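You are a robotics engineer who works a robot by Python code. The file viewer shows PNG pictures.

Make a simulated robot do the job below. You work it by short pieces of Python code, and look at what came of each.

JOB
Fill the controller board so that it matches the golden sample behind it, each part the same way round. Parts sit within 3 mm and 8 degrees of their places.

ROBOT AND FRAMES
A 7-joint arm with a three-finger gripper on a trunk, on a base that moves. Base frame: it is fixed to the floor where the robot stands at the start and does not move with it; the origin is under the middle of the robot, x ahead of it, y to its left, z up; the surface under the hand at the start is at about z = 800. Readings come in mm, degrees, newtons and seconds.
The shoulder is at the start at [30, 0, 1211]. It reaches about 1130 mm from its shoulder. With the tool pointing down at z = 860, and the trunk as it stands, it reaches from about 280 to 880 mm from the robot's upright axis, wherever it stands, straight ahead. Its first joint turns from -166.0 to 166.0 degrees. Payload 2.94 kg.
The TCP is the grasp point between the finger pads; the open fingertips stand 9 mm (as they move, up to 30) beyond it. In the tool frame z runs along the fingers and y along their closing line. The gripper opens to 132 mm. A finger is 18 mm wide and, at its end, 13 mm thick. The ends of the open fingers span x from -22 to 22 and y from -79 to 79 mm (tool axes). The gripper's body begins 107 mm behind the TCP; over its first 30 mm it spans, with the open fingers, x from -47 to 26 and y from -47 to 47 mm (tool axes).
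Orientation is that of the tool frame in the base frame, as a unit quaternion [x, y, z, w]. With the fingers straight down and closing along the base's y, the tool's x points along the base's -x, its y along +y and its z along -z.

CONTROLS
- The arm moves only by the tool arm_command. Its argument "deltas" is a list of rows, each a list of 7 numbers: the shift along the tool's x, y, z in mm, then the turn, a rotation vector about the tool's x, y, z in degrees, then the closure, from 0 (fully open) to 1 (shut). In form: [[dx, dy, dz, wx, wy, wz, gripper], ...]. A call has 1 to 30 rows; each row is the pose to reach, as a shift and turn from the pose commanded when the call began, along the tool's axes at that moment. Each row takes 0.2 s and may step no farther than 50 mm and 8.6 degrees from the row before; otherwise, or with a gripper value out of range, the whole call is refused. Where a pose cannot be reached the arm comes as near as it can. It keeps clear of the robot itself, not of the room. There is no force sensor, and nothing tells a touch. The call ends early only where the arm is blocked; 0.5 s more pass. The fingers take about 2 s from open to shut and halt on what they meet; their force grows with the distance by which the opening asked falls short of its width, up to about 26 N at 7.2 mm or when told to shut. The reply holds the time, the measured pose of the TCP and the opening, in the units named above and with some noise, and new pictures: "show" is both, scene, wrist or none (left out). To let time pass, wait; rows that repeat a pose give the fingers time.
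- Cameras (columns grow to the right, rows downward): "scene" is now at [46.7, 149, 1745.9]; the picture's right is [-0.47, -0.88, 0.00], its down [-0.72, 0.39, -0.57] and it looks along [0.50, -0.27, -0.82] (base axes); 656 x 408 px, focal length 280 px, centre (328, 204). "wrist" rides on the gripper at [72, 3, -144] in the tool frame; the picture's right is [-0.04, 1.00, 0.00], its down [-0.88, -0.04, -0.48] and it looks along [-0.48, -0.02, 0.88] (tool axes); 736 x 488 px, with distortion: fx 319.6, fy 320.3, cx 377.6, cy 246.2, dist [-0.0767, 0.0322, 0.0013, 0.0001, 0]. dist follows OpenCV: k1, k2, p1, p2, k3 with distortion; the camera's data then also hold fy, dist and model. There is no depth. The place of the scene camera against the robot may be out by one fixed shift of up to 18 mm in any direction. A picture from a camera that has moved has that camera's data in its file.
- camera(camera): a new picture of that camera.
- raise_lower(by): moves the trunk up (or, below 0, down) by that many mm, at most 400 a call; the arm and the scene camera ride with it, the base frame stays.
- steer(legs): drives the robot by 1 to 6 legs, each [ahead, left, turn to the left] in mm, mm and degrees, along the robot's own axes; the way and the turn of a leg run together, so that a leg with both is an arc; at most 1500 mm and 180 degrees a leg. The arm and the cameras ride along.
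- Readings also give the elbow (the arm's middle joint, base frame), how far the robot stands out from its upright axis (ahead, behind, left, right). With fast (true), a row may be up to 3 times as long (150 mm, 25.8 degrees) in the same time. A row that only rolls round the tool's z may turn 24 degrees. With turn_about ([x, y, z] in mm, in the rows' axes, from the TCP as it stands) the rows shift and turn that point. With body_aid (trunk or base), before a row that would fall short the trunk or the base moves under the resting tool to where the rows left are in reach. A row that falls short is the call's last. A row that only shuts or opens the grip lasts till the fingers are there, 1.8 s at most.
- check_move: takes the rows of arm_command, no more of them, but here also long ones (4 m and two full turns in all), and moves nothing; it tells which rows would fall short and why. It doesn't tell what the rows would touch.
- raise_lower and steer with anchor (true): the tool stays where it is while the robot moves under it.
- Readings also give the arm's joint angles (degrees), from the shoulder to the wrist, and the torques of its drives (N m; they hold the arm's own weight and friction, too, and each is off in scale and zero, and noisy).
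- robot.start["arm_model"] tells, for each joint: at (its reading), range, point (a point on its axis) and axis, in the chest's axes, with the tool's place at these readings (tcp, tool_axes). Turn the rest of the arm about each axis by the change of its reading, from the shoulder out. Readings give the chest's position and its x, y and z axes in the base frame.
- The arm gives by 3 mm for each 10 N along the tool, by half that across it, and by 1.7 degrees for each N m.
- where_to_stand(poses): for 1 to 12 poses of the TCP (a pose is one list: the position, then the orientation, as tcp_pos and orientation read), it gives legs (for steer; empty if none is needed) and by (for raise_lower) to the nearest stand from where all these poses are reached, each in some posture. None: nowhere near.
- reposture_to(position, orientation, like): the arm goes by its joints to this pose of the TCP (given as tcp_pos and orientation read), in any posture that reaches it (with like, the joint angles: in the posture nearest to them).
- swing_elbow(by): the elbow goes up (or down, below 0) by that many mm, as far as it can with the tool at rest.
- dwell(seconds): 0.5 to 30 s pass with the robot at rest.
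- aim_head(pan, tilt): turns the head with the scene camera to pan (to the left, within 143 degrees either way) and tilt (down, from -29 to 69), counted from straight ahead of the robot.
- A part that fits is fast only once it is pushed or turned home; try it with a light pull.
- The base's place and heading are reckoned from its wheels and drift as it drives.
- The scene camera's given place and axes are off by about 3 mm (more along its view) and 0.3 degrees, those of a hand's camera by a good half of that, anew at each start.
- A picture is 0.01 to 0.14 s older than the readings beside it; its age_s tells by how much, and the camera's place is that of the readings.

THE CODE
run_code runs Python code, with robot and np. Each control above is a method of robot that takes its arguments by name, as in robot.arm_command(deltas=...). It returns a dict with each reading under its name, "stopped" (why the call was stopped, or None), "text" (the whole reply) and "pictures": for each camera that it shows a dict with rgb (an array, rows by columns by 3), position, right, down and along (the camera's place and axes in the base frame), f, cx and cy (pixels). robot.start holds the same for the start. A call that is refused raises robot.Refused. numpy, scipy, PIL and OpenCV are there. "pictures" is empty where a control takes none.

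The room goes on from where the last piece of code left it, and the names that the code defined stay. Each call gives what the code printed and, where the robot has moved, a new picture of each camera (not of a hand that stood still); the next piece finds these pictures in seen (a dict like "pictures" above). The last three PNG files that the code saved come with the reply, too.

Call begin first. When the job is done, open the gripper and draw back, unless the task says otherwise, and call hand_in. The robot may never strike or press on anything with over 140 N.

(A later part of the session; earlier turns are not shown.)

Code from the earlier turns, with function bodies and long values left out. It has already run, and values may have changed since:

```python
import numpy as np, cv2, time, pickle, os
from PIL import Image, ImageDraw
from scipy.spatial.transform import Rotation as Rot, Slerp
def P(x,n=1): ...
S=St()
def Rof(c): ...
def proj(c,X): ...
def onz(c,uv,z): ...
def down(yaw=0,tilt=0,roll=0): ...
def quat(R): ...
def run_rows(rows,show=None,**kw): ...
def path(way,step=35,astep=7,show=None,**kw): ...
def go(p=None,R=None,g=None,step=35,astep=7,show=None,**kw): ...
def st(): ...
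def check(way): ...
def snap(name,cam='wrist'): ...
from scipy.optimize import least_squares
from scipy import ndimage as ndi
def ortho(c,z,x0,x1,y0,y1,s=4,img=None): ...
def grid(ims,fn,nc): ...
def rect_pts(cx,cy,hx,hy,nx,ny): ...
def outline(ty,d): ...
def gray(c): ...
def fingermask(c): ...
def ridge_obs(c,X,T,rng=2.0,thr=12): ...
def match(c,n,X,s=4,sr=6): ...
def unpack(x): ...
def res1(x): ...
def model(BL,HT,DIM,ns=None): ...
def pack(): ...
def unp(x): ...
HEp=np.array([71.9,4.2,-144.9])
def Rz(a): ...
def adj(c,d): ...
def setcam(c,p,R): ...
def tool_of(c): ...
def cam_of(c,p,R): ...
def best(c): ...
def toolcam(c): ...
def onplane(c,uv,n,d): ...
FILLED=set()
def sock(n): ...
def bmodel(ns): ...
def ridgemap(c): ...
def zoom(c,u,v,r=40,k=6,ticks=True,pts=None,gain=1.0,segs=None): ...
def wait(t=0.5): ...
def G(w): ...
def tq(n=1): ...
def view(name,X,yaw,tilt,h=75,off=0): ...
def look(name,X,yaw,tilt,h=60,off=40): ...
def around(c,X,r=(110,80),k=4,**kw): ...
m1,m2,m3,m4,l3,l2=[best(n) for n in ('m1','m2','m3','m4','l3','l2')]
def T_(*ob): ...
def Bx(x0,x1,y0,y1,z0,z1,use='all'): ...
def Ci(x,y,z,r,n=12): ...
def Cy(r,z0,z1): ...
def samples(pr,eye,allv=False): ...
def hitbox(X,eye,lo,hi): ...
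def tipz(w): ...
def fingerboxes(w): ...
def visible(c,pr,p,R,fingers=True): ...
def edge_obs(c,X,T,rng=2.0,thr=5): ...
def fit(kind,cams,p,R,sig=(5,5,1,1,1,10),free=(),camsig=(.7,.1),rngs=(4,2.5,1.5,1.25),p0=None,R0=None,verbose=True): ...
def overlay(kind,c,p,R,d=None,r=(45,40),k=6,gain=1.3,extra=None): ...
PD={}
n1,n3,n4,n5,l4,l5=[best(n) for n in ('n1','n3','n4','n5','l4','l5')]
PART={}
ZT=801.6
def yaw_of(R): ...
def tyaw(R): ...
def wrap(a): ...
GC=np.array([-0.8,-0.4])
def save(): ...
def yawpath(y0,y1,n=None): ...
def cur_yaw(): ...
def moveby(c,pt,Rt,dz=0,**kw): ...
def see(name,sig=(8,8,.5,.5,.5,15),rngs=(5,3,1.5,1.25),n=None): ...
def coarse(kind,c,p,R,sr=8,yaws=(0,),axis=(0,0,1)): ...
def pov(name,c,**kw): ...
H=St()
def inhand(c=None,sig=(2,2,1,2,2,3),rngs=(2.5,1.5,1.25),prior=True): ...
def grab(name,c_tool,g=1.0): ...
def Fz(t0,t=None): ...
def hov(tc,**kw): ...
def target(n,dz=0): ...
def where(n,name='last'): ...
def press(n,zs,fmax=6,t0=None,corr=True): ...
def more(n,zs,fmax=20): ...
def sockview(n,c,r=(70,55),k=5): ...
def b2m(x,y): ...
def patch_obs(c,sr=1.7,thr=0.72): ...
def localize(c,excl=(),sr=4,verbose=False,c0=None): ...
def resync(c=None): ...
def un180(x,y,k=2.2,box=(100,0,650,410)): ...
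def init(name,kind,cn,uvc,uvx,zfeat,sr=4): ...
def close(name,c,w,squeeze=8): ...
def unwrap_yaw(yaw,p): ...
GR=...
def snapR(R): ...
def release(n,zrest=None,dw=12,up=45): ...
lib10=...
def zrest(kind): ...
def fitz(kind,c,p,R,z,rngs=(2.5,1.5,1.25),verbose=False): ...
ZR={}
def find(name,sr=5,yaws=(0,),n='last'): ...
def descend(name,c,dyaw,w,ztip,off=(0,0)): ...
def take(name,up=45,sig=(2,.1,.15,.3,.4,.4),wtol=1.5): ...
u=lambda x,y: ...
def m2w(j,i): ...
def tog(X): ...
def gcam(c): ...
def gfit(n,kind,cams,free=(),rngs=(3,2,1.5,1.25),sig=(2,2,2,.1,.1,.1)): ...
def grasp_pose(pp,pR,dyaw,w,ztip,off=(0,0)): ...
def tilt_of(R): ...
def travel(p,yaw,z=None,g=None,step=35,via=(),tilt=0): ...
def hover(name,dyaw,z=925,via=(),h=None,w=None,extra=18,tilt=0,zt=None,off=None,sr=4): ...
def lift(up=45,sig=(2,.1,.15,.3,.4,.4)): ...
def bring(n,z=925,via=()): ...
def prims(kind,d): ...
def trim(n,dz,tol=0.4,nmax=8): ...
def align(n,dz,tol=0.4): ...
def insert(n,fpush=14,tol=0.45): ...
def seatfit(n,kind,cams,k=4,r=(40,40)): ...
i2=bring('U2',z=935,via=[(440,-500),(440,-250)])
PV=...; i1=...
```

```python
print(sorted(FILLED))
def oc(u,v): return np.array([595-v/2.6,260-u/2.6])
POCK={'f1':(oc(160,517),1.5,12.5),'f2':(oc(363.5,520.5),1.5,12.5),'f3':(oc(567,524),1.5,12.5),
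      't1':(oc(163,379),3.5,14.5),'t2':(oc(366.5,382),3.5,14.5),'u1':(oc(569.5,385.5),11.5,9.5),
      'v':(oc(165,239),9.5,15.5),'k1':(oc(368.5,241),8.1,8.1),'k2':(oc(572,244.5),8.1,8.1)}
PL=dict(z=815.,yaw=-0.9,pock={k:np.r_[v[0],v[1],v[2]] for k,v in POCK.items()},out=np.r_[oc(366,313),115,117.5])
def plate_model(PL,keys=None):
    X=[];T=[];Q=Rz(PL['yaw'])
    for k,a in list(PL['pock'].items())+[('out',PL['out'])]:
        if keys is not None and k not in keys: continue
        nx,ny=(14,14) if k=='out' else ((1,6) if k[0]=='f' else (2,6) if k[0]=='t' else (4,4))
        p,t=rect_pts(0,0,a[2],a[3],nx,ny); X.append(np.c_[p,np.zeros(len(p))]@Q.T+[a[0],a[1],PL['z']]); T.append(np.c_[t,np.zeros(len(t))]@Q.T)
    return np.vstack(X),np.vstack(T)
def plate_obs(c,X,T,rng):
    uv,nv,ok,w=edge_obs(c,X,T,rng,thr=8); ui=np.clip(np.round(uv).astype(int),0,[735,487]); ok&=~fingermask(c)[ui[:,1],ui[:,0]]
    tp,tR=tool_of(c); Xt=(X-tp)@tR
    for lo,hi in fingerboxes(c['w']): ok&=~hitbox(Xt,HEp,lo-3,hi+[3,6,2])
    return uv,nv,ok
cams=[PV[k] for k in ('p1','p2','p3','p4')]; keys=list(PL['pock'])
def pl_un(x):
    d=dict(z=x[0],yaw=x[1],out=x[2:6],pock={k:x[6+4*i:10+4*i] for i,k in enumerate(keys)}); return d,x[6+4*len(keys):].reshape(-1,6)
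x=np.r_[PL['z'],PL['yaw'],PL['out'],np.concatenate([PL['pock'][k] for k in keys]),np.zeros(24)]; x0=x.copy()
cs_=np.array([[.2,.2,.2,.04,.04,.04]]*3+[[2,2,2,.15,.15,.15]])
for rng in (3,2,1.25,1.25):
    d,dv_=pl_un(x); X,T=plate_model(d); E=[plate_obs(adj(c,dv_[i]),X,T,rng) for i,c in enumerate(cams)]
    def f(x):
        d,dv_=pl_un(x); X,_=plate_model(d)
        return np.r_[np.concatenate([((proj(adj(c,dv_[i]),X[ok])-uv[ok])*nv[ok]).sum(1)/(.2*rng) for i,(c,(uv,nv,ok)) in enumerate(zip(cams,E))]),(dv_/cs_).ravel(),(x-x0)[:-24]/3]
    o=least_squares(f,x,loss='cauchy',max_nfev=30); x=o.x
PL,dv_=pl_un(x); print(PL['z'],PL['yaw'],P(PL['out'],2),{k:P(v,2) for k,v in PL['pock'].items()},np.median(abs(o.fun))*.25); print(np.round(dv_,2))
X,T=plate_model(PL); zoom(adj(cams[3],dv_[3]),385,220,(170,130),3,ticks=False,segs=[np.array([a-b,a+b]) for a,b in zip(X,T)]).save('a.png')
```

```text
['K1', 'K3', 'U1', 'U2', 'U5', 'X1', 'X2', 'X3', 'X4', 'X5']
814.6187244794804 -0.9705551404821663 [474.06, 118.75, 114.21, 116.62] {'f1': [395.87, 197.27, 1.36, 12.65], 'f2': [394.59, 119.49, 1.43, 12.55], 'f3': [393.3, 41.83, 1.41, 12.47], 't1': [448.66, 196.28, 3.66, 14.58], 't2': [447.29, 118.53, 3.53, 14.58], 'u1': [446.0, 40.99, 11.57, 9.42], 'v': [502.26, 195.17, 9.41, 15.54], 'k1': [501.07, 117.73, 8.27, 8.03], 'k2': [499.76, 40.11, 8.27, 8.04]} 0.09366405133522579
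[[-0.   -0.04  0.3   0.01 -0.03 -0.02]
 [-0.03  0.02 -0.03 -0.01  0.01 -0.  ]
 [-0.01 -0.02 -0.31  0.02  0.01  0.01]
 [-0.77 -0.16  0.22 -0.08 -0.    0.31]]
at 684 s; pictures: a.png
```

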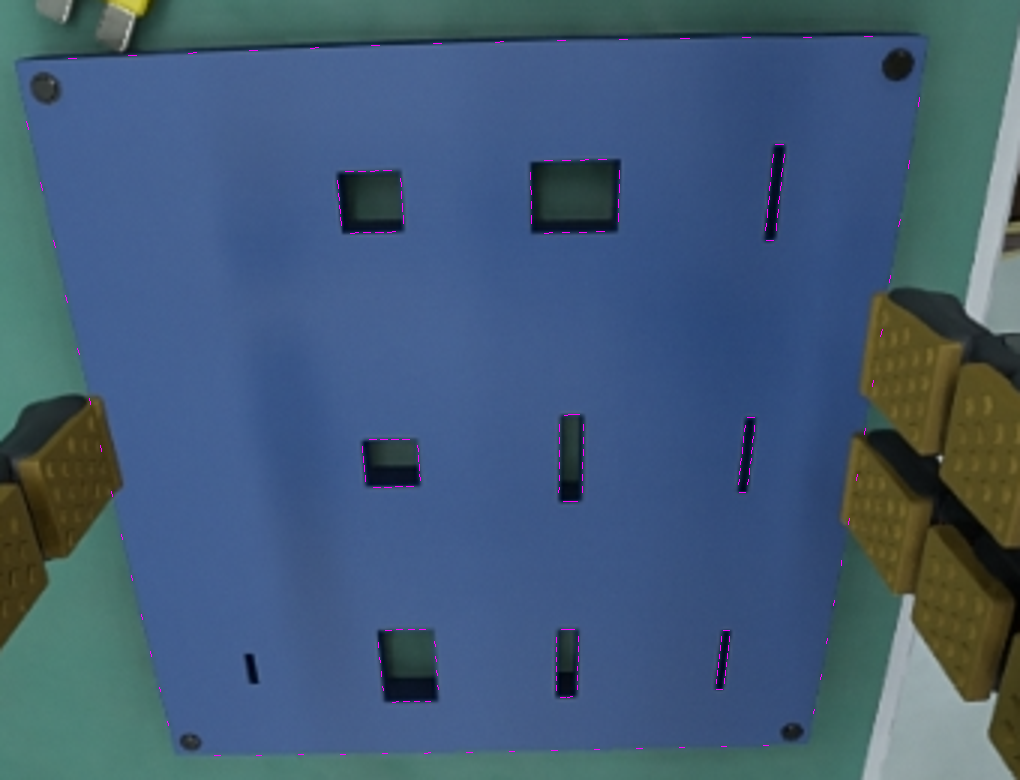

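```python
def lying(az,zc,cen,h,xup=1):
    """az: heading of the part's axis (pins to top); part x up (xup=1) or down"""
    a=np.array([np.cos(np.radians(az)),np.sin(np.radians(az)),0]); x=np.array([0,0,xup*1.]); R=np.array([x,np.cross(a,x),a]).T
    return np.r_[cen[:2],zc]-a*h/2,R
def initl(name,kind,cams,uvc,uvtop,zc,free=(),rngs=(3,2,1.5,1.25),sig=(5,5,.4,.5,.5,10)):
    c=cams[0]; zt=zc+(PD[kind]['hx'] if kind=='F' else 0); a,b=onz(c,[uvc,uvtop],zt); az=np.degrees(np.arctan2(*(b-a)[[1,0]])); p,R=lying(az,zc,a,PD[kind]['h'])
    p,R=coarse(kind,c,p,R,3,np.arange(-12,13,3)); p,R,d,cs=fit(kind,cams,p,R,sig=sig,free=free,rngs=rngs,camsig=(1,.12)); PART[name]=(kind,p,R); print(name,'az',P(np.degrees(np.arctan2(R[1,2],R[0,2]))))
    return d,[overlay(kind,c,p,R,d,r=(40,40),k=4) for c in cs]
r2,r3,r4=[best(n) for n in ('r2','r3','r4')]; b3=localize('b3')
ims=[]
d,i=initl('Fg','F',[m4,l2,m3,m1],(505,38),(528,39),ZT+4.3,free=('hx','hy','h','pl','bw')); ims+=i; dF=d
PD['F']=dF
d,i=initl('Fr','F',[l3,m3],un180(484,396),un180(460,406),ZT+4.3); ims+=i
d,i=initl('Fy','F',[l4,cams[3]],un180(857,606),un180(885,616),ZT+4.3); ims+=i
d,i=initl('Ck','Ck',[l2,m3],un180(369,421),un180(355,395),ZT+11,free=('r','h')); ims+=i
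d,i=initl('Cb1','Cb',[r2],un180(573,330),un180(561,362),ZT+12.5); ims+=i
d,i=initl('Cb2','Cb',[r4,r3],(463,301),(480,301),ZT+12.5,free=('r','h')); ims+=i[:1]
grid(ims,'a.png',4)
```

```text
F p [387.93, 316.9, 805.82] rpy [-16.26, -89.89, -18.22] n 404 inl 0.73 {'hx': 3.85, 'hy': 13.51, 'h': 22.41, 'pl': 10.34, 'bw': 3.81}
Fg az 145.5
F p [605.67, 453.88, 805.77] rpy [177.55, -88.79, 119.26] n 189 inl 0.77 
Fr az 116.8
F p [567.29, -13.53, 805.23] rpy [177.43, -89.41, -113.74] n 196 inl 0.65 
Fy az -116.3
Ck p [410.18, 475.64, 812.5] rpy [179.86, -89.81, 35.63] n 86 inl 0.97 {'r': 10.66, 'h': 25.73}
Ck az 35.5
Cb p [498.98, -677.29, 813.74] rpy [-179.76, -89.75, 160.2] n 58 inl 0.64 
Cb1 az 160.4
Cb p [846.68, -400.2, 814.11] rpy [179.96, -89.75, 90.72] n 87 inl 0.89 {'r': 11.99, 'h': 35.54}
Cb2 az 90.7
at 684 s; pictures: a.png
```

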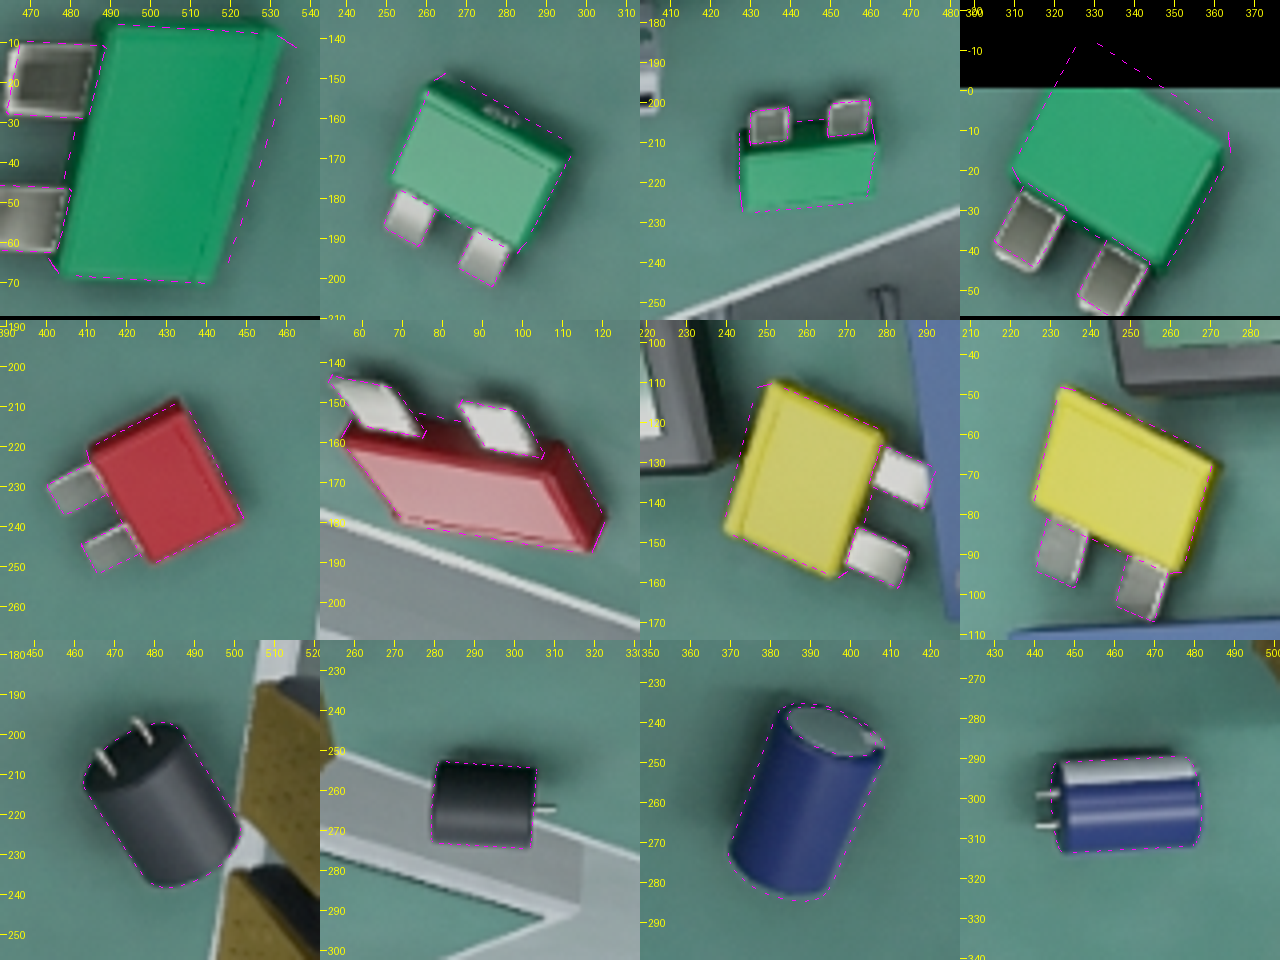

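```python
PD['F'].update(hx=4.0,hy=13.7,h=22.2,pl=10.3,bw=3.85); PD['Cb'].update(r=12.2,h=35.7,tr=10.2); PD['Ck'].update(r=10.8,h=25.7,tr=8.7); PD['K']['pl']=7
lib13=r'''
def az_of(R): return float(np.degrees(np.arctan2(R[1,2],R[0,2])))
def lgrasp(p,R,th,ac,clr,w):
    az=az_of(R); a=np.array([np.cos(np.radians(az)),np.sin(np.radians(az)),0]); Rt=down(az+180,-th); z=tipz(w)
    c=np.r_[p[:2],0]+a*ac; t=c-Rt@[-23.1,GC[1],z]; t[2]+=ZT+clr-(t+Rt@[21.5,0,z])[2]
    return t,Rt
def side(phi,th):
    """tool pointing along heading phi, th degrees below level, camera on top"""
    return down(phi,-(90-th))
def pocket(k): return np.r_[PL['pock'][k][:2],PL['z']]
AM=robot.start['arm_model']
def fk(q,chest=None):
    """joint points and tcp pose in the base frame"""
    Rr=np.eye(3); t=np.zeros(3); pts=[]
    for i in range(7):
        p0=np.array(AM['point'][i]); ax=np.array(AM['axis'][i]); ax=ax/np.linalg.norm(ax); pts.append(Rr@p0+t)
        Q=Rot.from_rotvec(ax*np.radians(q[i]-AM['at'][i])).as_matrix(); t=t+Rr@(p0-Q@p0); Rr=Rr@Q
    c=np.array(S.r['chest position'] if chest is None else chest); A=np.array(S.r['chest axes']).T if chest is None else np.eye(3)
    return np.array(pts)@A.T+c,A@(Rr@AM['tcp']+t)+c,A@Rr@np.array(AM['tool_axes']).T
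def ik(p,R,q0,chest=None):
    lo,hi=np.array(AM['range']).T; q0=np.clip(q0,lo+.5,hi-.5)
    def f(q):
        _,t,Q=fk(q,chest); return np.r_[t-p,200*Rot.from_matrix(Q@R.T).as_rotvec(),0.01*(q-q0)]
    o=least_squares(f,q0,bounds=(lo,hi)); return o.x,np.linalg.norm(o.fun[:6])
'''
open('lib13.py','w').write(lib13); exec(lib13)
print(P(fk(S.q)[1]),P(S.p),S.r['chest position'])
kind,p,R=PART['Kb']; gp,gR=lgrasp(p,R,20,2,1.5,26); print(P(gp),tyaw(gR)); hp=gR.T@(p-gp); print(P(hp))
Rs=side(-90,20); ps=pocket('v')-Rs@hp; print(P(ps),P(Rs[:,2],2),P(Rs[:,0],2),P((Rs@gR.T@R),2))
print(check([((500,200,950),down(0)),(gp+[0,0,80],gR),(gp,gR),(gp+[0,0,100],gR),(ps+[0,0,100],down(-90,-45)),(ps+[0,0,60],Rs),(ps,Rs)]))
Rf=side(0,6)
for k in ('f1','f3'):
    pf=pocket(k)+[0,0,23]-Rf@[0,0,28]; print(k,P(pf),robot.where_to_stand(poses=[[*pf,*quat(Rf)]])['text'])
    for ch in [(0,0,1130),(0,-300,1130),(-250,0,1130),(0,500,1130),(-200,-200,1130),(-200,400,1130)]:
        w=pf-Rf[:,2]*268; j1=-np.degrees(np.arctan2(w[1]-ch[1],w[0]-ch[0]))
        q,e=ik(pf,Rf,np.array([j1,20,40,90,-70*np.sign(j1),70,0]),ch); print('  ',ch,P(q,0),round(e,1))
```

```text
[466.1, 62.3, 926.3] [468.0, 59.6, 923.0] [3.9, 2.2, 1132.5]
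[511.1, 357.9, 837.5] 10.801114783035159
[-22.8, -0.4, 35.4]
[502.7, 236.2, 805.2] [0.0, -0.94, -0.34] [-0.0, 0.34, -0.94] [[1.0, -0.01, -0.0], [-0.01, -0.77, 0.63], [-0.0, -0.63, -0.77]]
every row is in reach
f1 [368.0, 197.3, 840.5] legs: []
by: 0.0
   (0, 0, 1130) [-69.0, 18.0, 79.0, 100.0, 69.0, -90.0, 15.0] 0.0
   (0, -300, 1130) [-82.0, 42.0, 45.0, 80.0, 83.0, -82.0, -12.0] 0.0
   (-250, 0, 1130) [-31.0, 19.0, 79.0, 76.0, 32.0, -78.0, -4.0] 0.0
   (0, 500, 1130) [76.0, 27.0, 65.0, 95.0, -76.0, -86.0, -7.0] 0.0
   (-200, -200, 1130) [-55.0, 35.0, 58.0, 74.0, 57.0, -77.0, -11.0] 0.0
   (-200, 400, 1130) [37.0, 16.0, 81.0, 80.0, -37.0, -82.0, 2.0] 0.0
f3 [365.5, 41.8, 840.5] legs: [[0.0, -150.0, 0.0]]
by: 0.0
   (0, 0, 1130) [-30.0, 11.0, 95.0, 103.0, 31.0, -109.0, 15.0] 0.0
   (0, -300, 1130) [-78.0, 29.0, 61.0, 94.0, 78.0, -85.0, 4.0] 0.0
   (-250, 0, 1130) [-7.0, 10.0, 89.0, 77.0, 7.0, -80.0, -0.0] 0.0
   (0, 500, 1130) [81.0, 39.0, 49.0, 84.0, -82.0, -83.0, 8.0] 0.0
   (-200, -200, 1130) [-42.0, 19.0, 77.0, 80.0, 42.0, -81.0, -3.0] 0.0
   (-200, 400, 1130) [53.0, 31.0, 62.0, 76.0, -54.0, -78.0, 8.0] 0.0
at 684 s; pictures: scene, wrist
```

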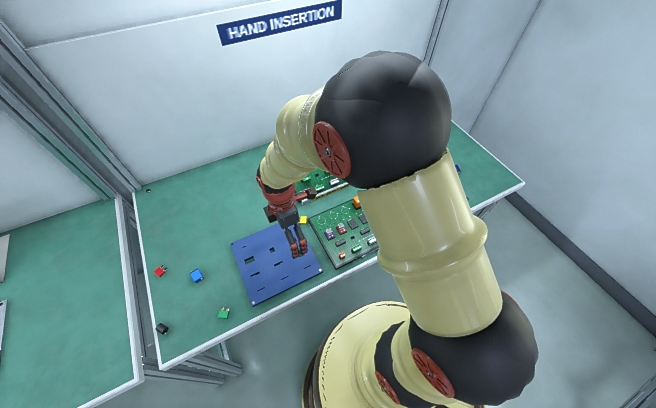

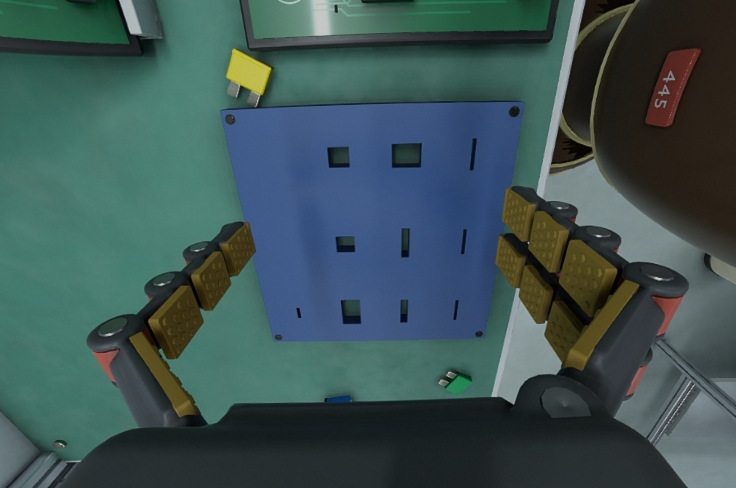

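```python
lib13=lib13.replace("return down(phi,-(90-th))","return down(phi+180,90-th)"); open('lib13.py','w').write(lib13); exec(lib13)
Rs=side(-90,20); ps=pocket('v')-Rs@hp; print(P(ps),P(Rs[:,2],2),P(Rs[:,0],2),P((Rs@gR.T@R),2))
print(check([((500,200,950),down(0)),(gp+[0,0,80],gR),(gp,gR),(gp+[0,0,100],gR),(ps+[0,0,100],down(90,0)),(ps+[0,0,100],down(90,45)),(ps+[0,0,60],Rs),(ps,Rs)]))
print(ik(ps,Rs,np.array([-35,20,40,90,40,70,-60])))
Rf=side(0,6); pf=pocket('f1')+[0,0,23]-Rf@[0,0,28]
print(check([((450,250,950),down(90)),((450,250,950),down(170)),((420,230,930),down(180,40)),(pf+[0,0,60],Rf),(pf,Rf)]))
print(robot.where_to_stand(poses=[[*pf,*quat(Rf)]])['text'])
```

```text
[501.9, 220.6, 848.2] [-0.0, -0.94, -0.34] [-0.0, -0.34, 0.94] [[-1.0, 0.01, -0.0], [-0.01, -1.0, -0.01], [-0.0, -0.01, 1.0]]
every row is in reach
(array([-44.88239769,  50.7316954 ,  32.24275909,  63.12393635,
       -41.89784195,  94.79608887, -23.31284374]), np.float64(0.0029273957584702347))
every row is in reach
legs: []
by: 0.0
at 684 s; pictures: scene, wrist
```

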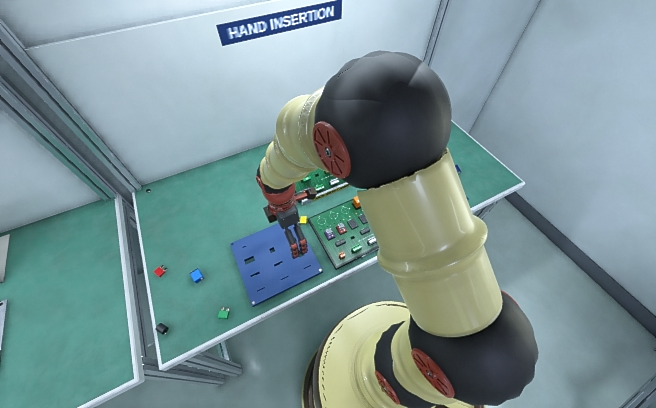

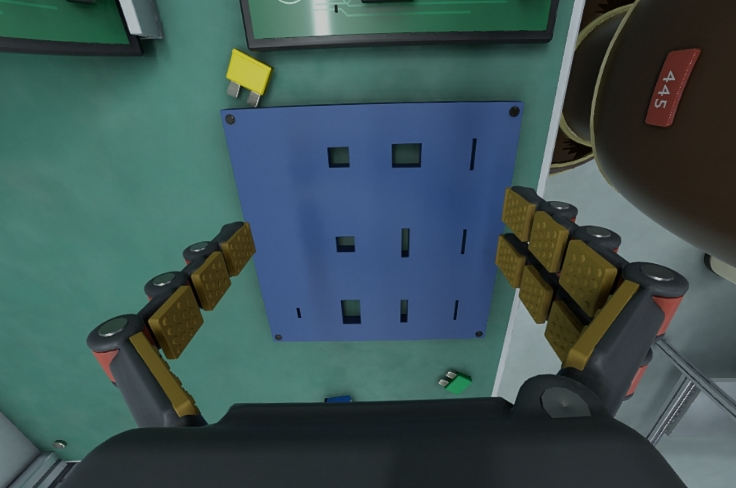

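```python
lib14=r'''
HALF=dict(K=10.3,F=4.15,Cb=12.3,Ck=10.9)
def flat(R):
    az=az_of(R); a=np.array([np.cos(np.radians(az)),np.sin(np.radians(az)),0]); k=int(np.argmax(np.abs(R[2,:2]))); v=np.array([0,0,np.sign(R[2,k])])
    return np.array([v,np.cross(a,v),a]).T if k==0 else np.array([np.cross(v,a),v,a]).T
def fitl(name,c,sr=0,verbose=True):
    kind,p,R=PART[name]; R=flat(R); p=np.r_[p[:2],ZT+HALF[kind]]
    if sr: p,R=coarse(kind,c,p,R,sr,(-4,-2,0,2,4))
    p,R,_,_=fit(kind,[c],p,R,sig=(6,6,.05,.15,.15,10),rngs=(2.5,1.5,1.25),verbose=False); PART[name]=(kind,p,R)
    if verbose: print(' ',name,P(p,2),'az',P(az_of(R),2))
    return c
def hoverl(name,th,ac,w,z=935,via=(),h=35,extra=18,sr=4):
    kind,p,R=PART[name]; H.lg=(th,ac,w); gp,gR=lgrasp(p,R,th,ac,0,w)
    travel(gp+[0,0,h],unwrap_yaw(tyaw(gR),gp),z=z,g=G(w+extra),via=via,tilt=-th); wait(1); st()
    H.c=fitl(name,best(snap('last')),sr); return pov(name,H.c,r=(60,50),k=4)
def touch(maxd=6,thr=2.2,step=0.8):
    t0=tq(2); z0=S.cp[2]; log=[]; base=S.cp.copy()
    for i in range(1,int(maxd/step)+1):
        go(base-[0,0,i*step]); wait(0.5); f=Fz(t0); log.append(round(f,1))
        if f>thr: print('  touch',log); return z0-i*step+f/2.4
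    print('  no touch',log); return None
def downl(name,clr=0.8):
    th,ac,w=H.lg; kind,p,R=PART[name]; gp,gR=lgrasp(p,R,th,ac,3.5,w); moveby(H.c,gp,gR,step=12); wait(0.8)
    for i in range(3):
        c=fitl(name,best(snap('last'))); kind,p,R=PART[name]; gp,gR=lgrasp(p,R,th,ac,3.5,w); tp,tR=tool_of(c); e=gp-tp; ey=wrap(tyaw(gR)-tyaw(tR)); print('  off',P(e,2),P(ey,2))
        if (np.abs(e).max()<0.8 and abs(ey)<1.2) or i==2: break
        moveby(c,gp,gR if abs(ey)>.8 else tR); wait(0.6)
    z1=S.cp[2]; zc=touch(7); assert zc is not None; print('  table felt',P(z1-zc,2),'below; expected',P(tp[2]-gp[2]+3.5-(tipz(S.w)-tipz(w)),2))
    go(np.r_[S.cp[:2],zc+clr]); wait(0.6)
    c=best(snap('last')); tp,tR=tool_of(c); tp[2]+=ZT+clr-(tp+tR@[21.5,0,tipz(S.w)])[2]; c=cam_of(c,tp,tR); H.c=fitl(name,c)
    return pov(name,H.c,r=(60,50),k=4)
def takel(name,up=45,wtol=1.5,sig=(1.5,.3,.3,1,1.5,1)):
    th,ac,w=H.lg; close(name,H.c,w)
    if abs(S.w-w)>wtol: raise RuntimeError('width')
    go(S.cp+[0,0,8],step=4); go(S.cp+[0,0,up-8],step=12); wait(0.5); H.p[1]=H.p0[1]=-0.45; H.sig=sig; tc=inhand(sig=sig); print('  w',S.w); return hov(tc,r=(60,50),k=4)
def locplate(c,skip=(),verbose=False):
    gray(c); fingermask(c); c0=best(c); X,T=plate_model(PL,[k for k in list(PL['pock'])+['out'] if k not in skip])
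    fr=((X-c0['position'])@c0['along'])>60; X,T=X[fr],T[fr]
    g=np.stack([ndi.gaussian_gradient_magnitude(c['rgb'][...,i].astype(float),1.0) for i in range(3)],-1); g=np.sqrt(np.linalg.norm(g,axis=2)); g[fingermask(c)]=0
    D=np.array([(a,b,0) for a in np.arange(-7,7.1,.7) for b in np.arange(-7,7.1,.7)]); uv=proj(c0,(X[None]+D[:,None]).reshape(-1,3))
    s=ndi.map_coordinates(g,[uv[:,1],uv[:,0]],order=1,cval=0).reshape(len(D),-1).sum(1); d=np.zeros(6); d[:3]=Rof(c0).T@(-D[s.argmax()])
    edge_obs(c0,X[:1],T[:1])
    for rng in (2.5,1.5,1.25):
        uv,nv,ok=plate_obs(adj(c0,d),X,T,rng)
        f=lambda d: np.r_[((proj(adj(c0,d),X[ok])-uv[ok])*nv[ok]).sum(1)/(.2*rng),d/[3,3,3,.2,.2,.2]]
        o=least_squares(f,d,loss='cauchy'); d=o.x
    c1=adj(c0,d); c1['n']=(int((abs(o.fun[:-6])<2).sum()),int(ok.sum()))
    if verbose: print('plate loc',c1['n'],P(tool_of(c1)[0]-tool_of(c0)[0],2),P(d[3:],2))
    return c1
def wherep(k,name='last'):
    c=locplate(snap(name)); tp,tR=tool_of(c); pp=tp+tR@H.p; pR=tR@H.R
    e=pp-pocket(k); a=np.degrees(Rot.from_matrix(pR@H.Rn.T).as_rotvec()); return c,e,a
def pockview(k,c,r=(80,60),kk=4):
    tp,tR=tool_of(c); W,T=plate_model(PL); segs=[np.array([a-b*.8,a+b*.8]) for a,b in zip(W,T) if (a-c['position'])@c['along']>60]
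    pr=[b for b in prims(H.kind,PD[H.kind]) if b['k']=='b' and b['lo'][2]<-3]
    for b in pr:
        lo,hi=b['lo'],b['hi']; x=(lo[0]+hi[0])/2; q=np.array([[x,lo[1],0],[x,lo[1],lo[2]],[x,hi[1],lo[2]],[x,hi[1],0]]); segs.append((q@H.R.T+H.p)@tR.T+tp)
    return overlay(H.kind,c,tp+tR@H.p,tR@H.R,r=r,k=kk,extra=segs)
def alignp(k,dz,tol=0.5,nmax=7):
    offs=[]
    for i in range(nmax):
        c,e,a=wherep(k); print('  at',P(e,2),P(a,1),c['n'])
        if np.abs(e[:2]).max()<tol and abs(e[2]-dz)<1.2 and np.abs(a).max()<0.8: break
        if i==nmax-1: break
        if np.abs(a).max()>0.7 or np.abs(e-[0,0,dz]).max()>2:
            Rt=H.Rn@H.R.T; moveby(c,pocket(k)+[0,0,dz]-Rt@H.p,Rt,step=10); wait(1); offs=[]
        else:
            offs.append(S.cp-e); go(0.7*np.mean(offs,0)+0.3*offs[-1]+[0,0,dz]); wait(0.6)
    return c,e
'''
open('lib14.py','w').write(lib14); exec(lib14)
i=hoverl('Kb',20,2.5,26,via=[(500,250)],h=38); i.save('a.png')
```

```text
t 688.3 p [506.9, 357.9, 872.4] err ([-3.7, 0.1, -1.6], [-0.35, -0.06, 0.44]) w 44.2 q [-42.0, 10.0, 44.0, 92.0, -34.0, 19.0, 61.0] elb [214.1, 163.0, 1449.4]
  Kb [544.3, 363.09, 811.89] az -169.19
at 688 s; pictures: scene, wrist, a.png
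```

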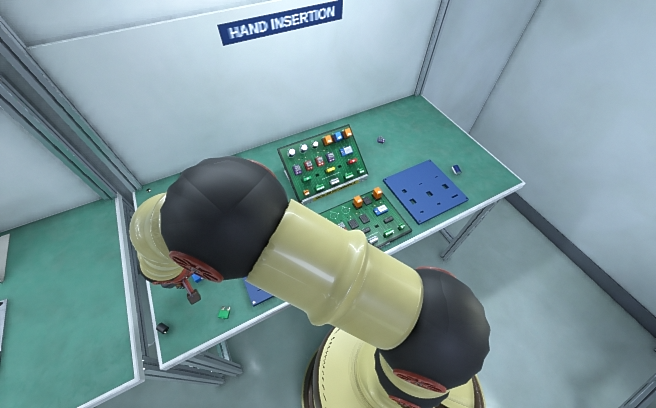

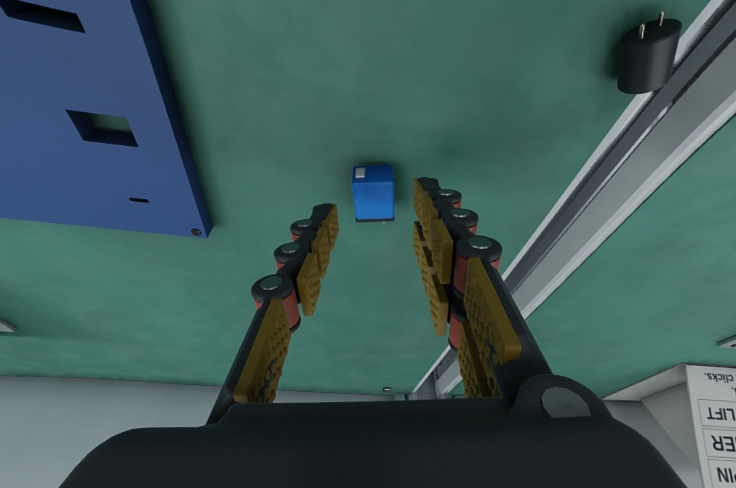

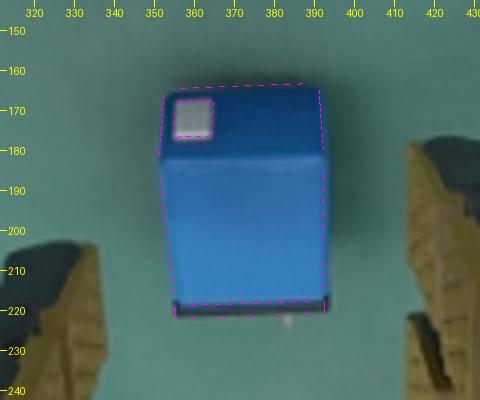

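```python
i1=downl('Kb',clr=1.2); i2=takel('Kb',up=60); grid([i1,i2],'a.png',2)
```

```text
Kb [543.28, 363.48, 811.89] az -168.89
  off [-0.29, 0.47, 0.01] 0.33
  touch [-0.0, -0.2, -0.5, -0.5, 2.2, 4.4]
  table felt 2.95 below; expected 3.02
  Kb [545.11, 363.19, 811.86] az -168.87
  width 27.2 expected in hand [-23.71, 0.12, 35.96]
K p [-23.37, -1.22, 36.68] rpy [109.45, 0.17, 90.39] n 84 inl 0.85 
  w 27.2
at 705 s; pictures: scene, wrist, a.png
```

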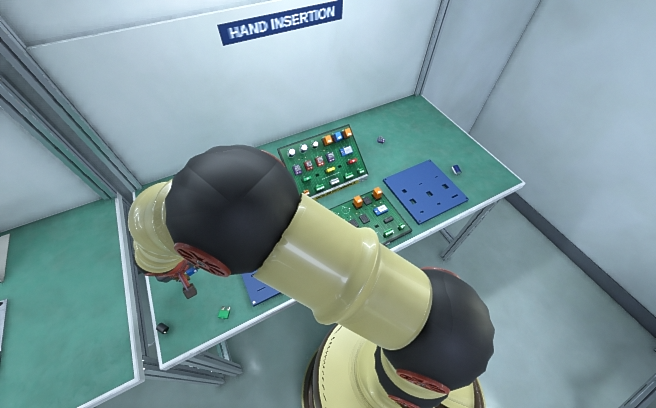

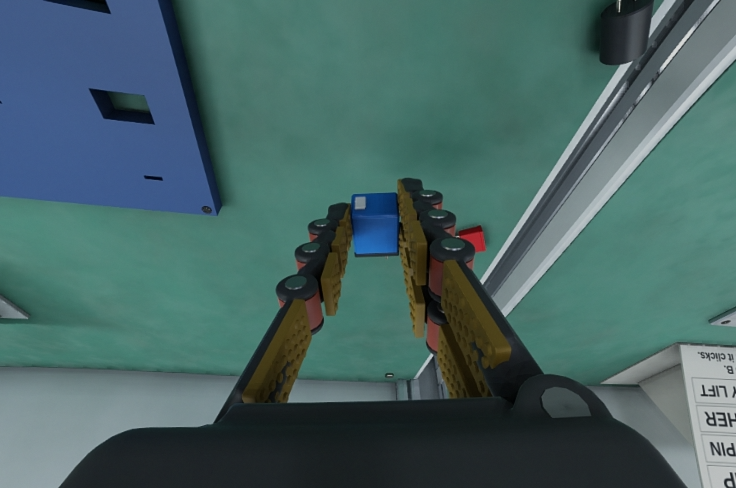

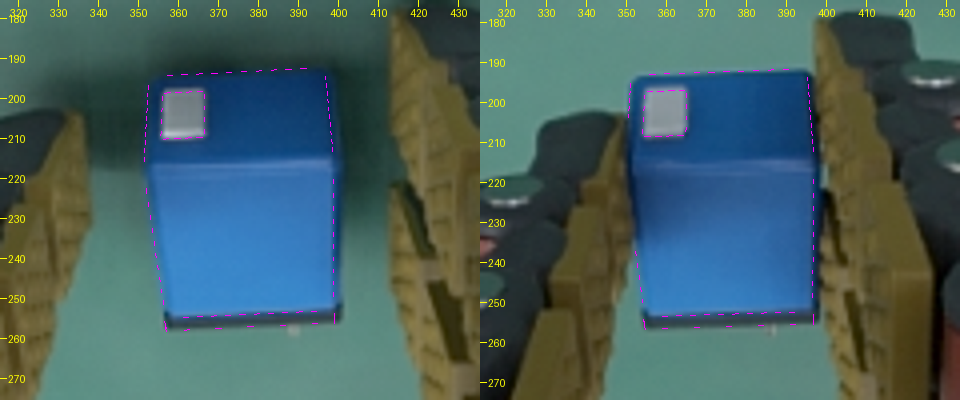

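```python
PD['K'].update(hx=13.2,be=0.2); H.sig=(1.5,.1,.3,1,1.5,1); tc=inhand(sig=H.sig)
def tonest(k,phi,th,dz=45,z=960,mid=None,sq=True):
    Rs=side(phi,th); Rp=Rs@H.R; y=yaw_of(Rp); y=PL['yaw']+90*round((y-PL['yaw'])/90) if sq else y; H.Rn=Rz(y); Rt=H.Rn@H.R.T; pt=pocket(k)-Rt@H.p
    m=np.r_[pt[:2] if mid is None else mid,z]; y1=unwrap_yaw(phi+180,m)
    travel(m,y1,z=z,tilt=0)
    way=[(m+(pt+[0,0,dz+25]-m)*s,down(y1,(90-th)*s)) for s in (.25,.5,.75,1)]+[(pt+[0,0,dz],Rt)]
    tx=check(way); assert 'every row' in tx,tx
    path(way,step=20,astep=5); wait(1); st()
    tc=inhand(sig=H.sig); c,e,a=wherep(k); print(P(e,2),P(a,1),c['n']); return pockview(k,c)
tonest('v',-90,20).save('a.png')
```

```text
K p [-22.71, -0.58, 35.86] rpy [110.11, 0.72, 90.01] n 78 inl 0.63 
t 713.5 p [498.7, 220.7, 891.5] err ([-3.0, -0.3, -1.8], [-0.3, -0.15, 0.46]) w 27.2 q [-45.0, 48.0, 27.0, 71.0, -42.0, 95.0, -23.0] elb [307.4, 279.1, 1304.1]
K p [-23.05, -0.45, 36.14] rpy [108.36, 1.95, 89.5] n 76 inl 0.74 
[-0.39, -3.55, 43.75] [1.6, 0.8, -0.9] (128, 130)
at 713 s; pictures: scene, wrist, a.png
```

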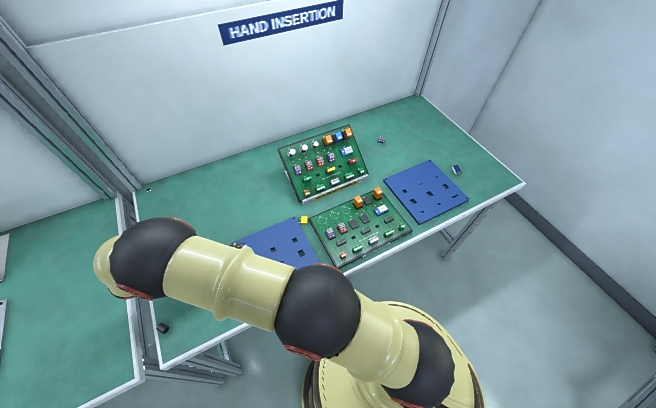

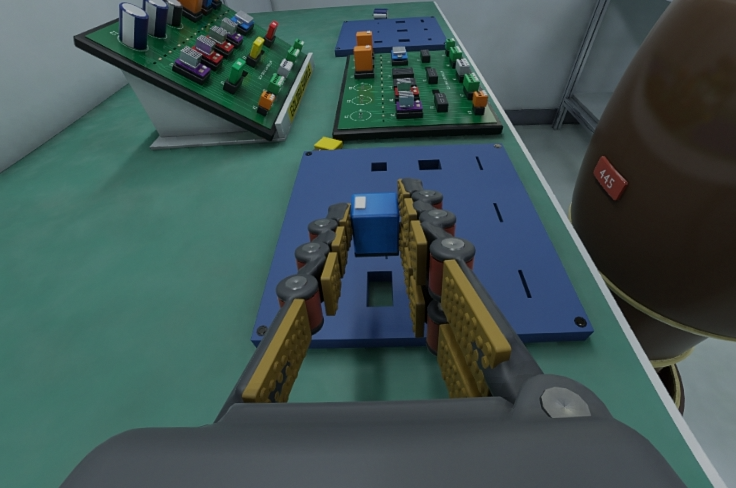

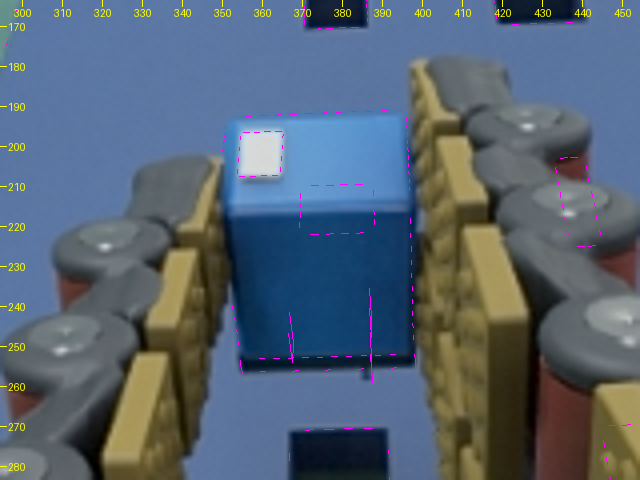

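```python
H.R0=Rot.from_euler('xyz',[109.7,0,90],degrees=True).as_matrix(); H.R=H.R0.copy(); H.sig=(1.5,.1,.3,.2,.4,.2); tc=inhand(sig=H.sig)
def lowerp(k,zmin=-3,thr=2.5,step=1.5):
    c,e,a=wherep(k); t0=tq(2); base=S.cp-[0,0,e[2]]; z=e[2]; log=[]; H.base=base; H.t0=t0
    while z>zmin:
        z-=step; go(base+[0,0,z]); wait(0.5); f=FzJ(t0); c,e,a=wherep(k); log.append('%.1f:%s F%.1f'%(z,P(e,1),f))
        if f>thr: break
    print(' | '.join(log)); return c,e,f
def FzJ(t0):
    pts,t,Q=fk(S.q); tip=t+Q[:,2]*28; ax=np.array([np.sin(np.radians(S.q[0])),np.cos(np.radians(S.q[0])),0]); dt=np.array(S.r['joint torques'])-t0
    J=np.array([-np.cross(tip-pts[i],[0,0,1.])@ax for i in (1,2,3)])/1000
    return float(J@dt[1:4]/(J@J))
c,e=alignp('v',11); c,e,f=lowerp('v'); pockview('v',c).save('a.png')
```

```text
K p [-22.4, -0.61, 35.39] rpy [109.26, 0.09, 90.11] n 79 inl 0.76 
  at [-0.23, -3.04, 44.64] [0.7, -0.4, 0.7] (127, 130)
  at [-0.88, -0.24, 11.52] [-0.0, 0.0, 0.2] (140, 143)
  at [1.0, -0.3, 10.53] [0.0, 0.1, 0.1] (142, 145)
  at [0.3, 0.44, 10.63] [-0.0, 0.0, 0.1] (141, 147)
9.1:[-0.3, 0.5, 9.3] F0.2 | 7.6:[0.1, 0.5, 7.7] F-0.1 | 6.1:[0.0, 0.3, 6.4] F-0.2 | 4.6:[-0.3, 0.1, 4.6] F0.0 | 3.1:[0.2, 0.1, 3.7] F0.5 | 1.6:[-0.1, 0.1, 1.8] F-0.5 | 0.1:[-0.4, 0.1, 1.0] F0.6 | -1.4:[0.0, 0.2, 0.6] F5.0
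at 727 s; pictures: scene, wrist, a.png
```

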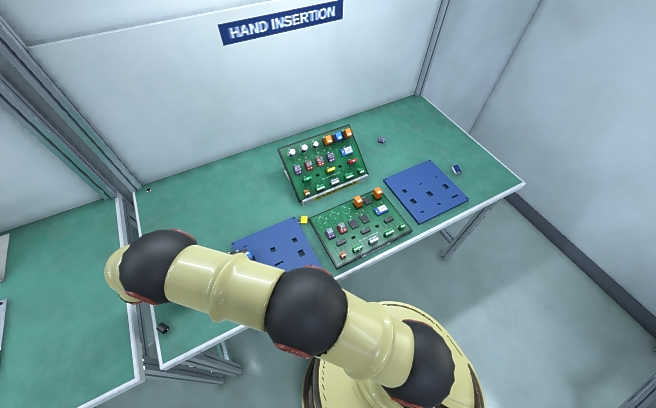

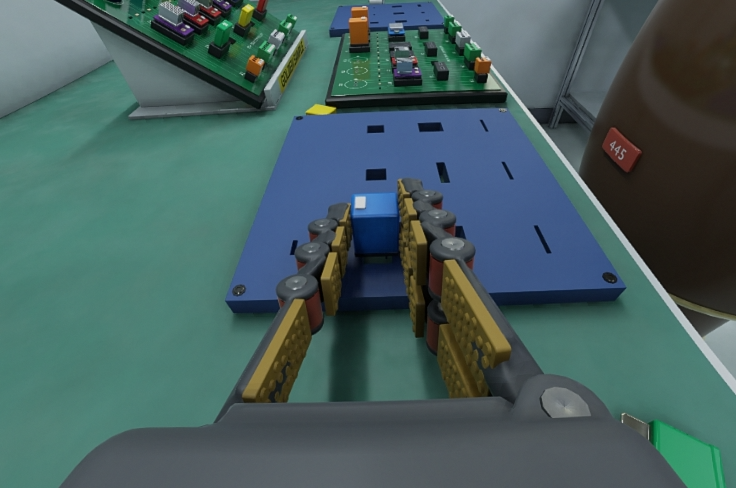

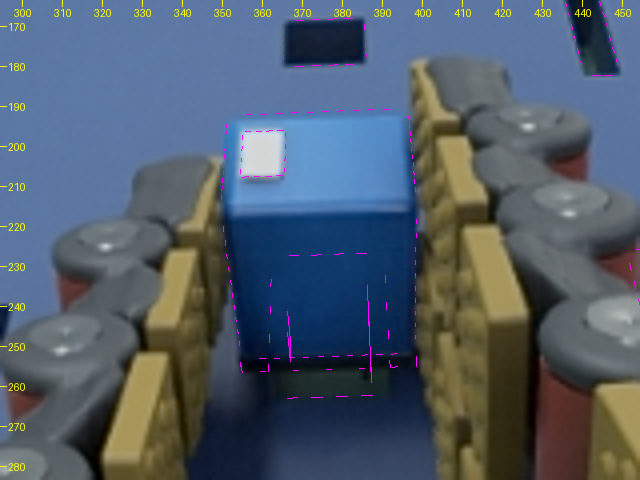

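```python
def leave(k,zrel,dw=18,up=55,z=960,mid=None):
    go(H.base+[0,0,zrel]); w=S.w; run_rows([(S.cp,S.cR,G(x)) for x in (w-4,w-1,w+3,w+8,w+dw)]); wait(0.8)
    c=locplate(snap('last')); p,R,_,_=fit(H.kind,[c],pocket(k),H.Rn,sig=(3,3,.3,1.5,1.5,4),rngs=(2.5,1.5,1.25)); PART[H.name]=(H.kind,p,R); ZR[H.name]=PL['z']; im=overlay(H.kind,c,p,R,r=(60,50),k=4)
    go(S.cp+[0,0,up],step=10); y=tyaw(S.cR); t=float(np.degrees(np.arctan2(S.cR[2,0],-S.cR[2,2]))); p0=S.cp.copy(); m=np.r_[p0[:2] if mid is None else mid,z]
    way=[(p0+(m-p0)*s,down(y,t*(1-s))) for s in (.25,.5,.75,1)]; tx=check(way); assert 'every row' in tx,tx
    path(way,step=25,astep=6); st(); return im
i1=leave('v',0.8); i2=hover('Kb',-90,z=940,w=27,zt=14,h=34); grid([i1,i2],'a.png',2)
```

```text
K p [502.84, 195.32, 814.95] rpy [-0.51, -0.17, 178.77] n 88 inl 0.78 
t 735.5 p [499.5, 225.8, 959.2] err ([-3.2, 0.9, -0.8], [-0.24, 0.08, 0.42]) w 44.8 q [-26.0, 8.0, 30.0, 98.0, -0.0, 43.0, -64.0] elb [210.7, 91.5, 1505.2]
t 737.7 p [499.6, 193.4, 891.4] err ([-2.9, -1.0, -0.4], [-0.17, -0.32, 0.09]) w 44.8 q [-22.0, 11.0, 35.0, 99.0, -0.0, 34.0, -66.0] elb [243.4, 89.9, 1481.0]
K p [500.12, 197.47, 814.63] rpy [0.0, -0.04, 179.05] n 87 inl 0.83
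at 738 s; pictures: scene, wrist, a.png
```

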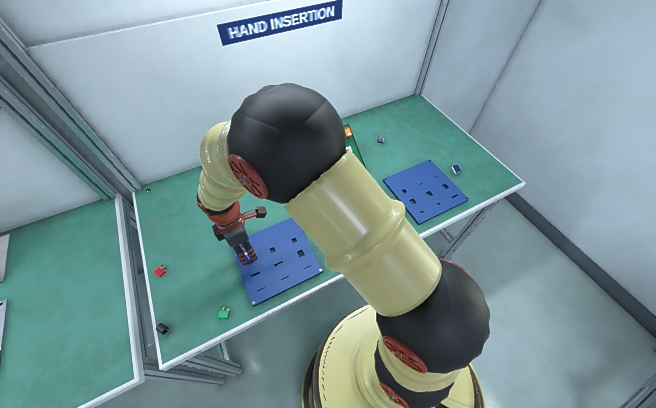

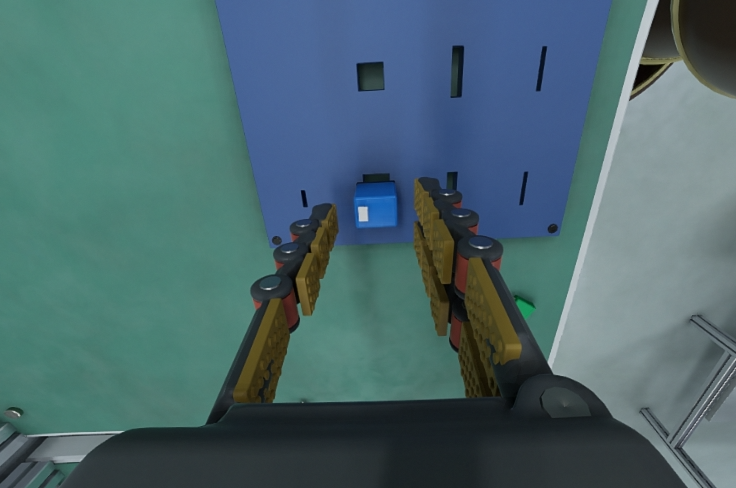

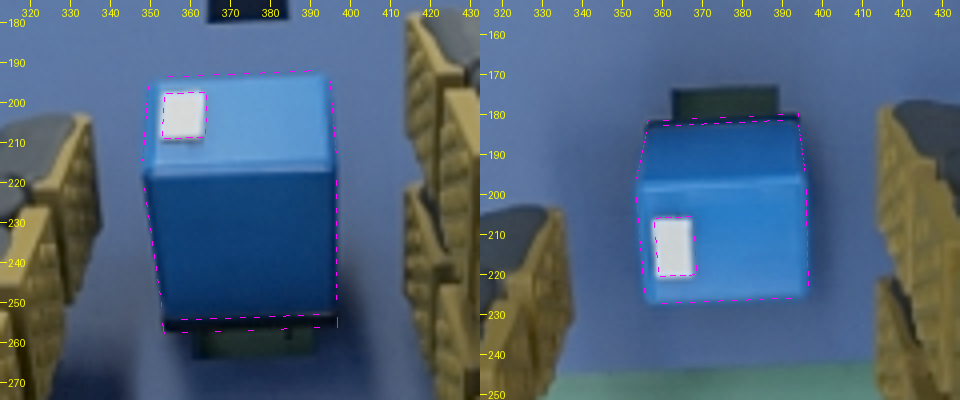

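```python
lib10=lib10.replace("c=best(snap(n))","c=CAMF(snap(n))").replace("c=best(snap('last')); zs.append(tool_of(c)[0][2]-S.cp[2]); c['position']=c['position']+[0,0,np.mean(zs)-zs[-1]]","c=CAMF(snap('last')); zs.append(tool_of(c)[0][2]-S.cp[2]); c['position']=c['position']+[0,0,(np.mean(zs)-zs[-1])*(CAMF is best)]")
_take=take; exec(lib10); take=_take; open('lib10.py','w').write(lib10)
ZR['Kb']=PL['z']; CAMF=locplate
H.c=find('Kb'); i1=take('Kb'); CAMF=best; i2=bring('K2',z=945,via=[(470,0),(480,-230)]); grid([i1,i2],'a.png',2)
```

```text
K p [503.1, 195.41, 814.63] rpy [0.01, -0.05, 178.79] n 87 inl 0.84 
  off in tool [0.32, 0.04, -1.32] yaw 0.12
  off in tool [-0.89, -0.12, 0.61] yaw -0.03
  off in tool [0.57, -0.06, -0.17] yaw 0.23
  width 26.9 expected in hand [-0.33, -0.53, 42.66]
K p [-0.94, -0.52, 42.56] rpy [-179.83, 0.12, 90.04] n 87 inl 0.71 
  w 26.9
t 755.6 p [517.1, -261.3, 896.0] err ([-0.1, -1.2, -2.2], [-0.08, -0.08, 0.06]) w 26.9 q [28.0, 16.0, 33.0, 93.0, 0.0, 38.0, 62.0] elb [257.1, -120.0, 1464.6]
K p [-0.77, -0.42, 42.58] rpy [-179.18, 0.34, 89.89] n 84 inl 0.77 
  at [0.73, -0.23, 28.66] [0.76, -0.48, 0.01] n (164, 35)
  at [0.2, 0.69, 10.5] [0.15, 0.01, -0.01] n (153, 32)
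  trim [0.2, 0.7, 10.5] [0.3, 0.3, 10.5] [0.2, 0.0, -0.0] (155, 32)
at 758 s; pictures: scene, wrist, a.png
```

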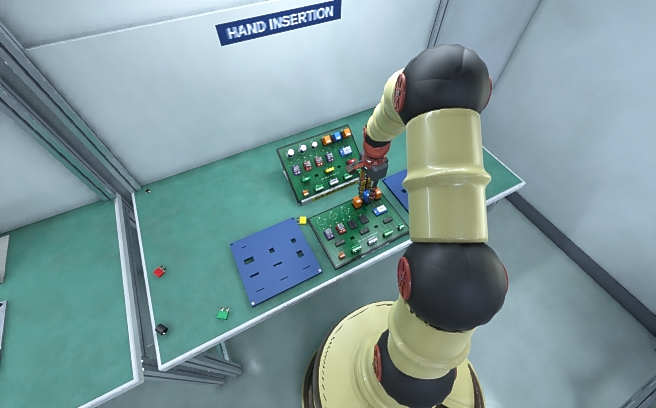

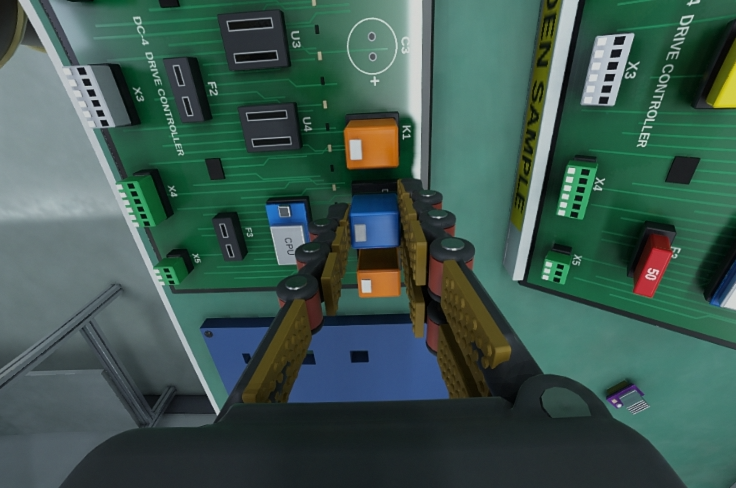

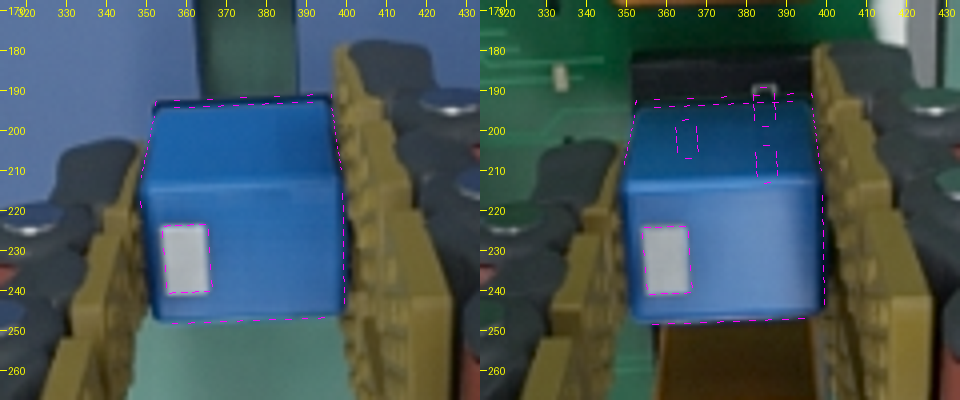

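```python
if insert('K2'):
    i1=release('K2',dw=10,up=60); i1.save('a.png')
    kind,p,R=PART['Ck']; gp,gR=lgrasp(p,R,12,1.2,0,21.8); print(P(gp),tyaw(gR))
    for q7 in (-165,165): print(ik(gp,gR,np.array([-50,25,35,85,0,40,q7])))
```

```text
trim [0.3, 0.3, 10.5] [-1.2, -0.0, 9.8] [-0.7, 0.5, 8.9] [0.3, -0.4, 9.1] [0.2, -0.0, -0.0] (155, 32)
7.6:[0.3, -0.4, 7.7] F0.2 | 6.1:[0.0, 0.2, 6.7] F-0.5 | 4.6:[0.1, -0.2, 4.8] F0.5 | 3.1:[0.3, -0.2, 4.4] F2.1 | 1.6:[0.6, -0.3, 2.4] F1.4 | 0.1:[0.6, -0.2, 0.9] F2.4 | -1.4:[0.7, -0.4, -1.2] F0.9 | -2.9:[0.7, -0.4, -1.2] F3.1 | -4.4:[0.7, -0.4, -1.2] F6.8 | -5.9:[0.7, -0.4, -1.2] F8.9 | -7.4:[0.7, -0.5, -1.2] F12.6 | pull -2.2:-1.19 F2.5 | pull -0.4:-1.18 F-0.7 | pull 0.8:-1.17 F-2.4 | pull 1.6:-1.17 F-3.8
FAST
seated K2 [0.41, -0.37, -0.59] [0.2, 0.1, 0.1]
[434.6, 492.6, 834.0] -144.51226578549827
(array([ -49.510538  ,   40.22237249,   26.15815621,   68.02220558,
          3.36419625,   57.22759949, -168.08319977]), np.float64(0.0017294190367483655))
(array([-45.33909603,  56.18231005, -10.48784073,  94.94534023,
        15.13904672,  48.93517258, 172.        ]), np.float64(45.01280306597775))
at 781 s; pictures: scene, wrist, a.png
```

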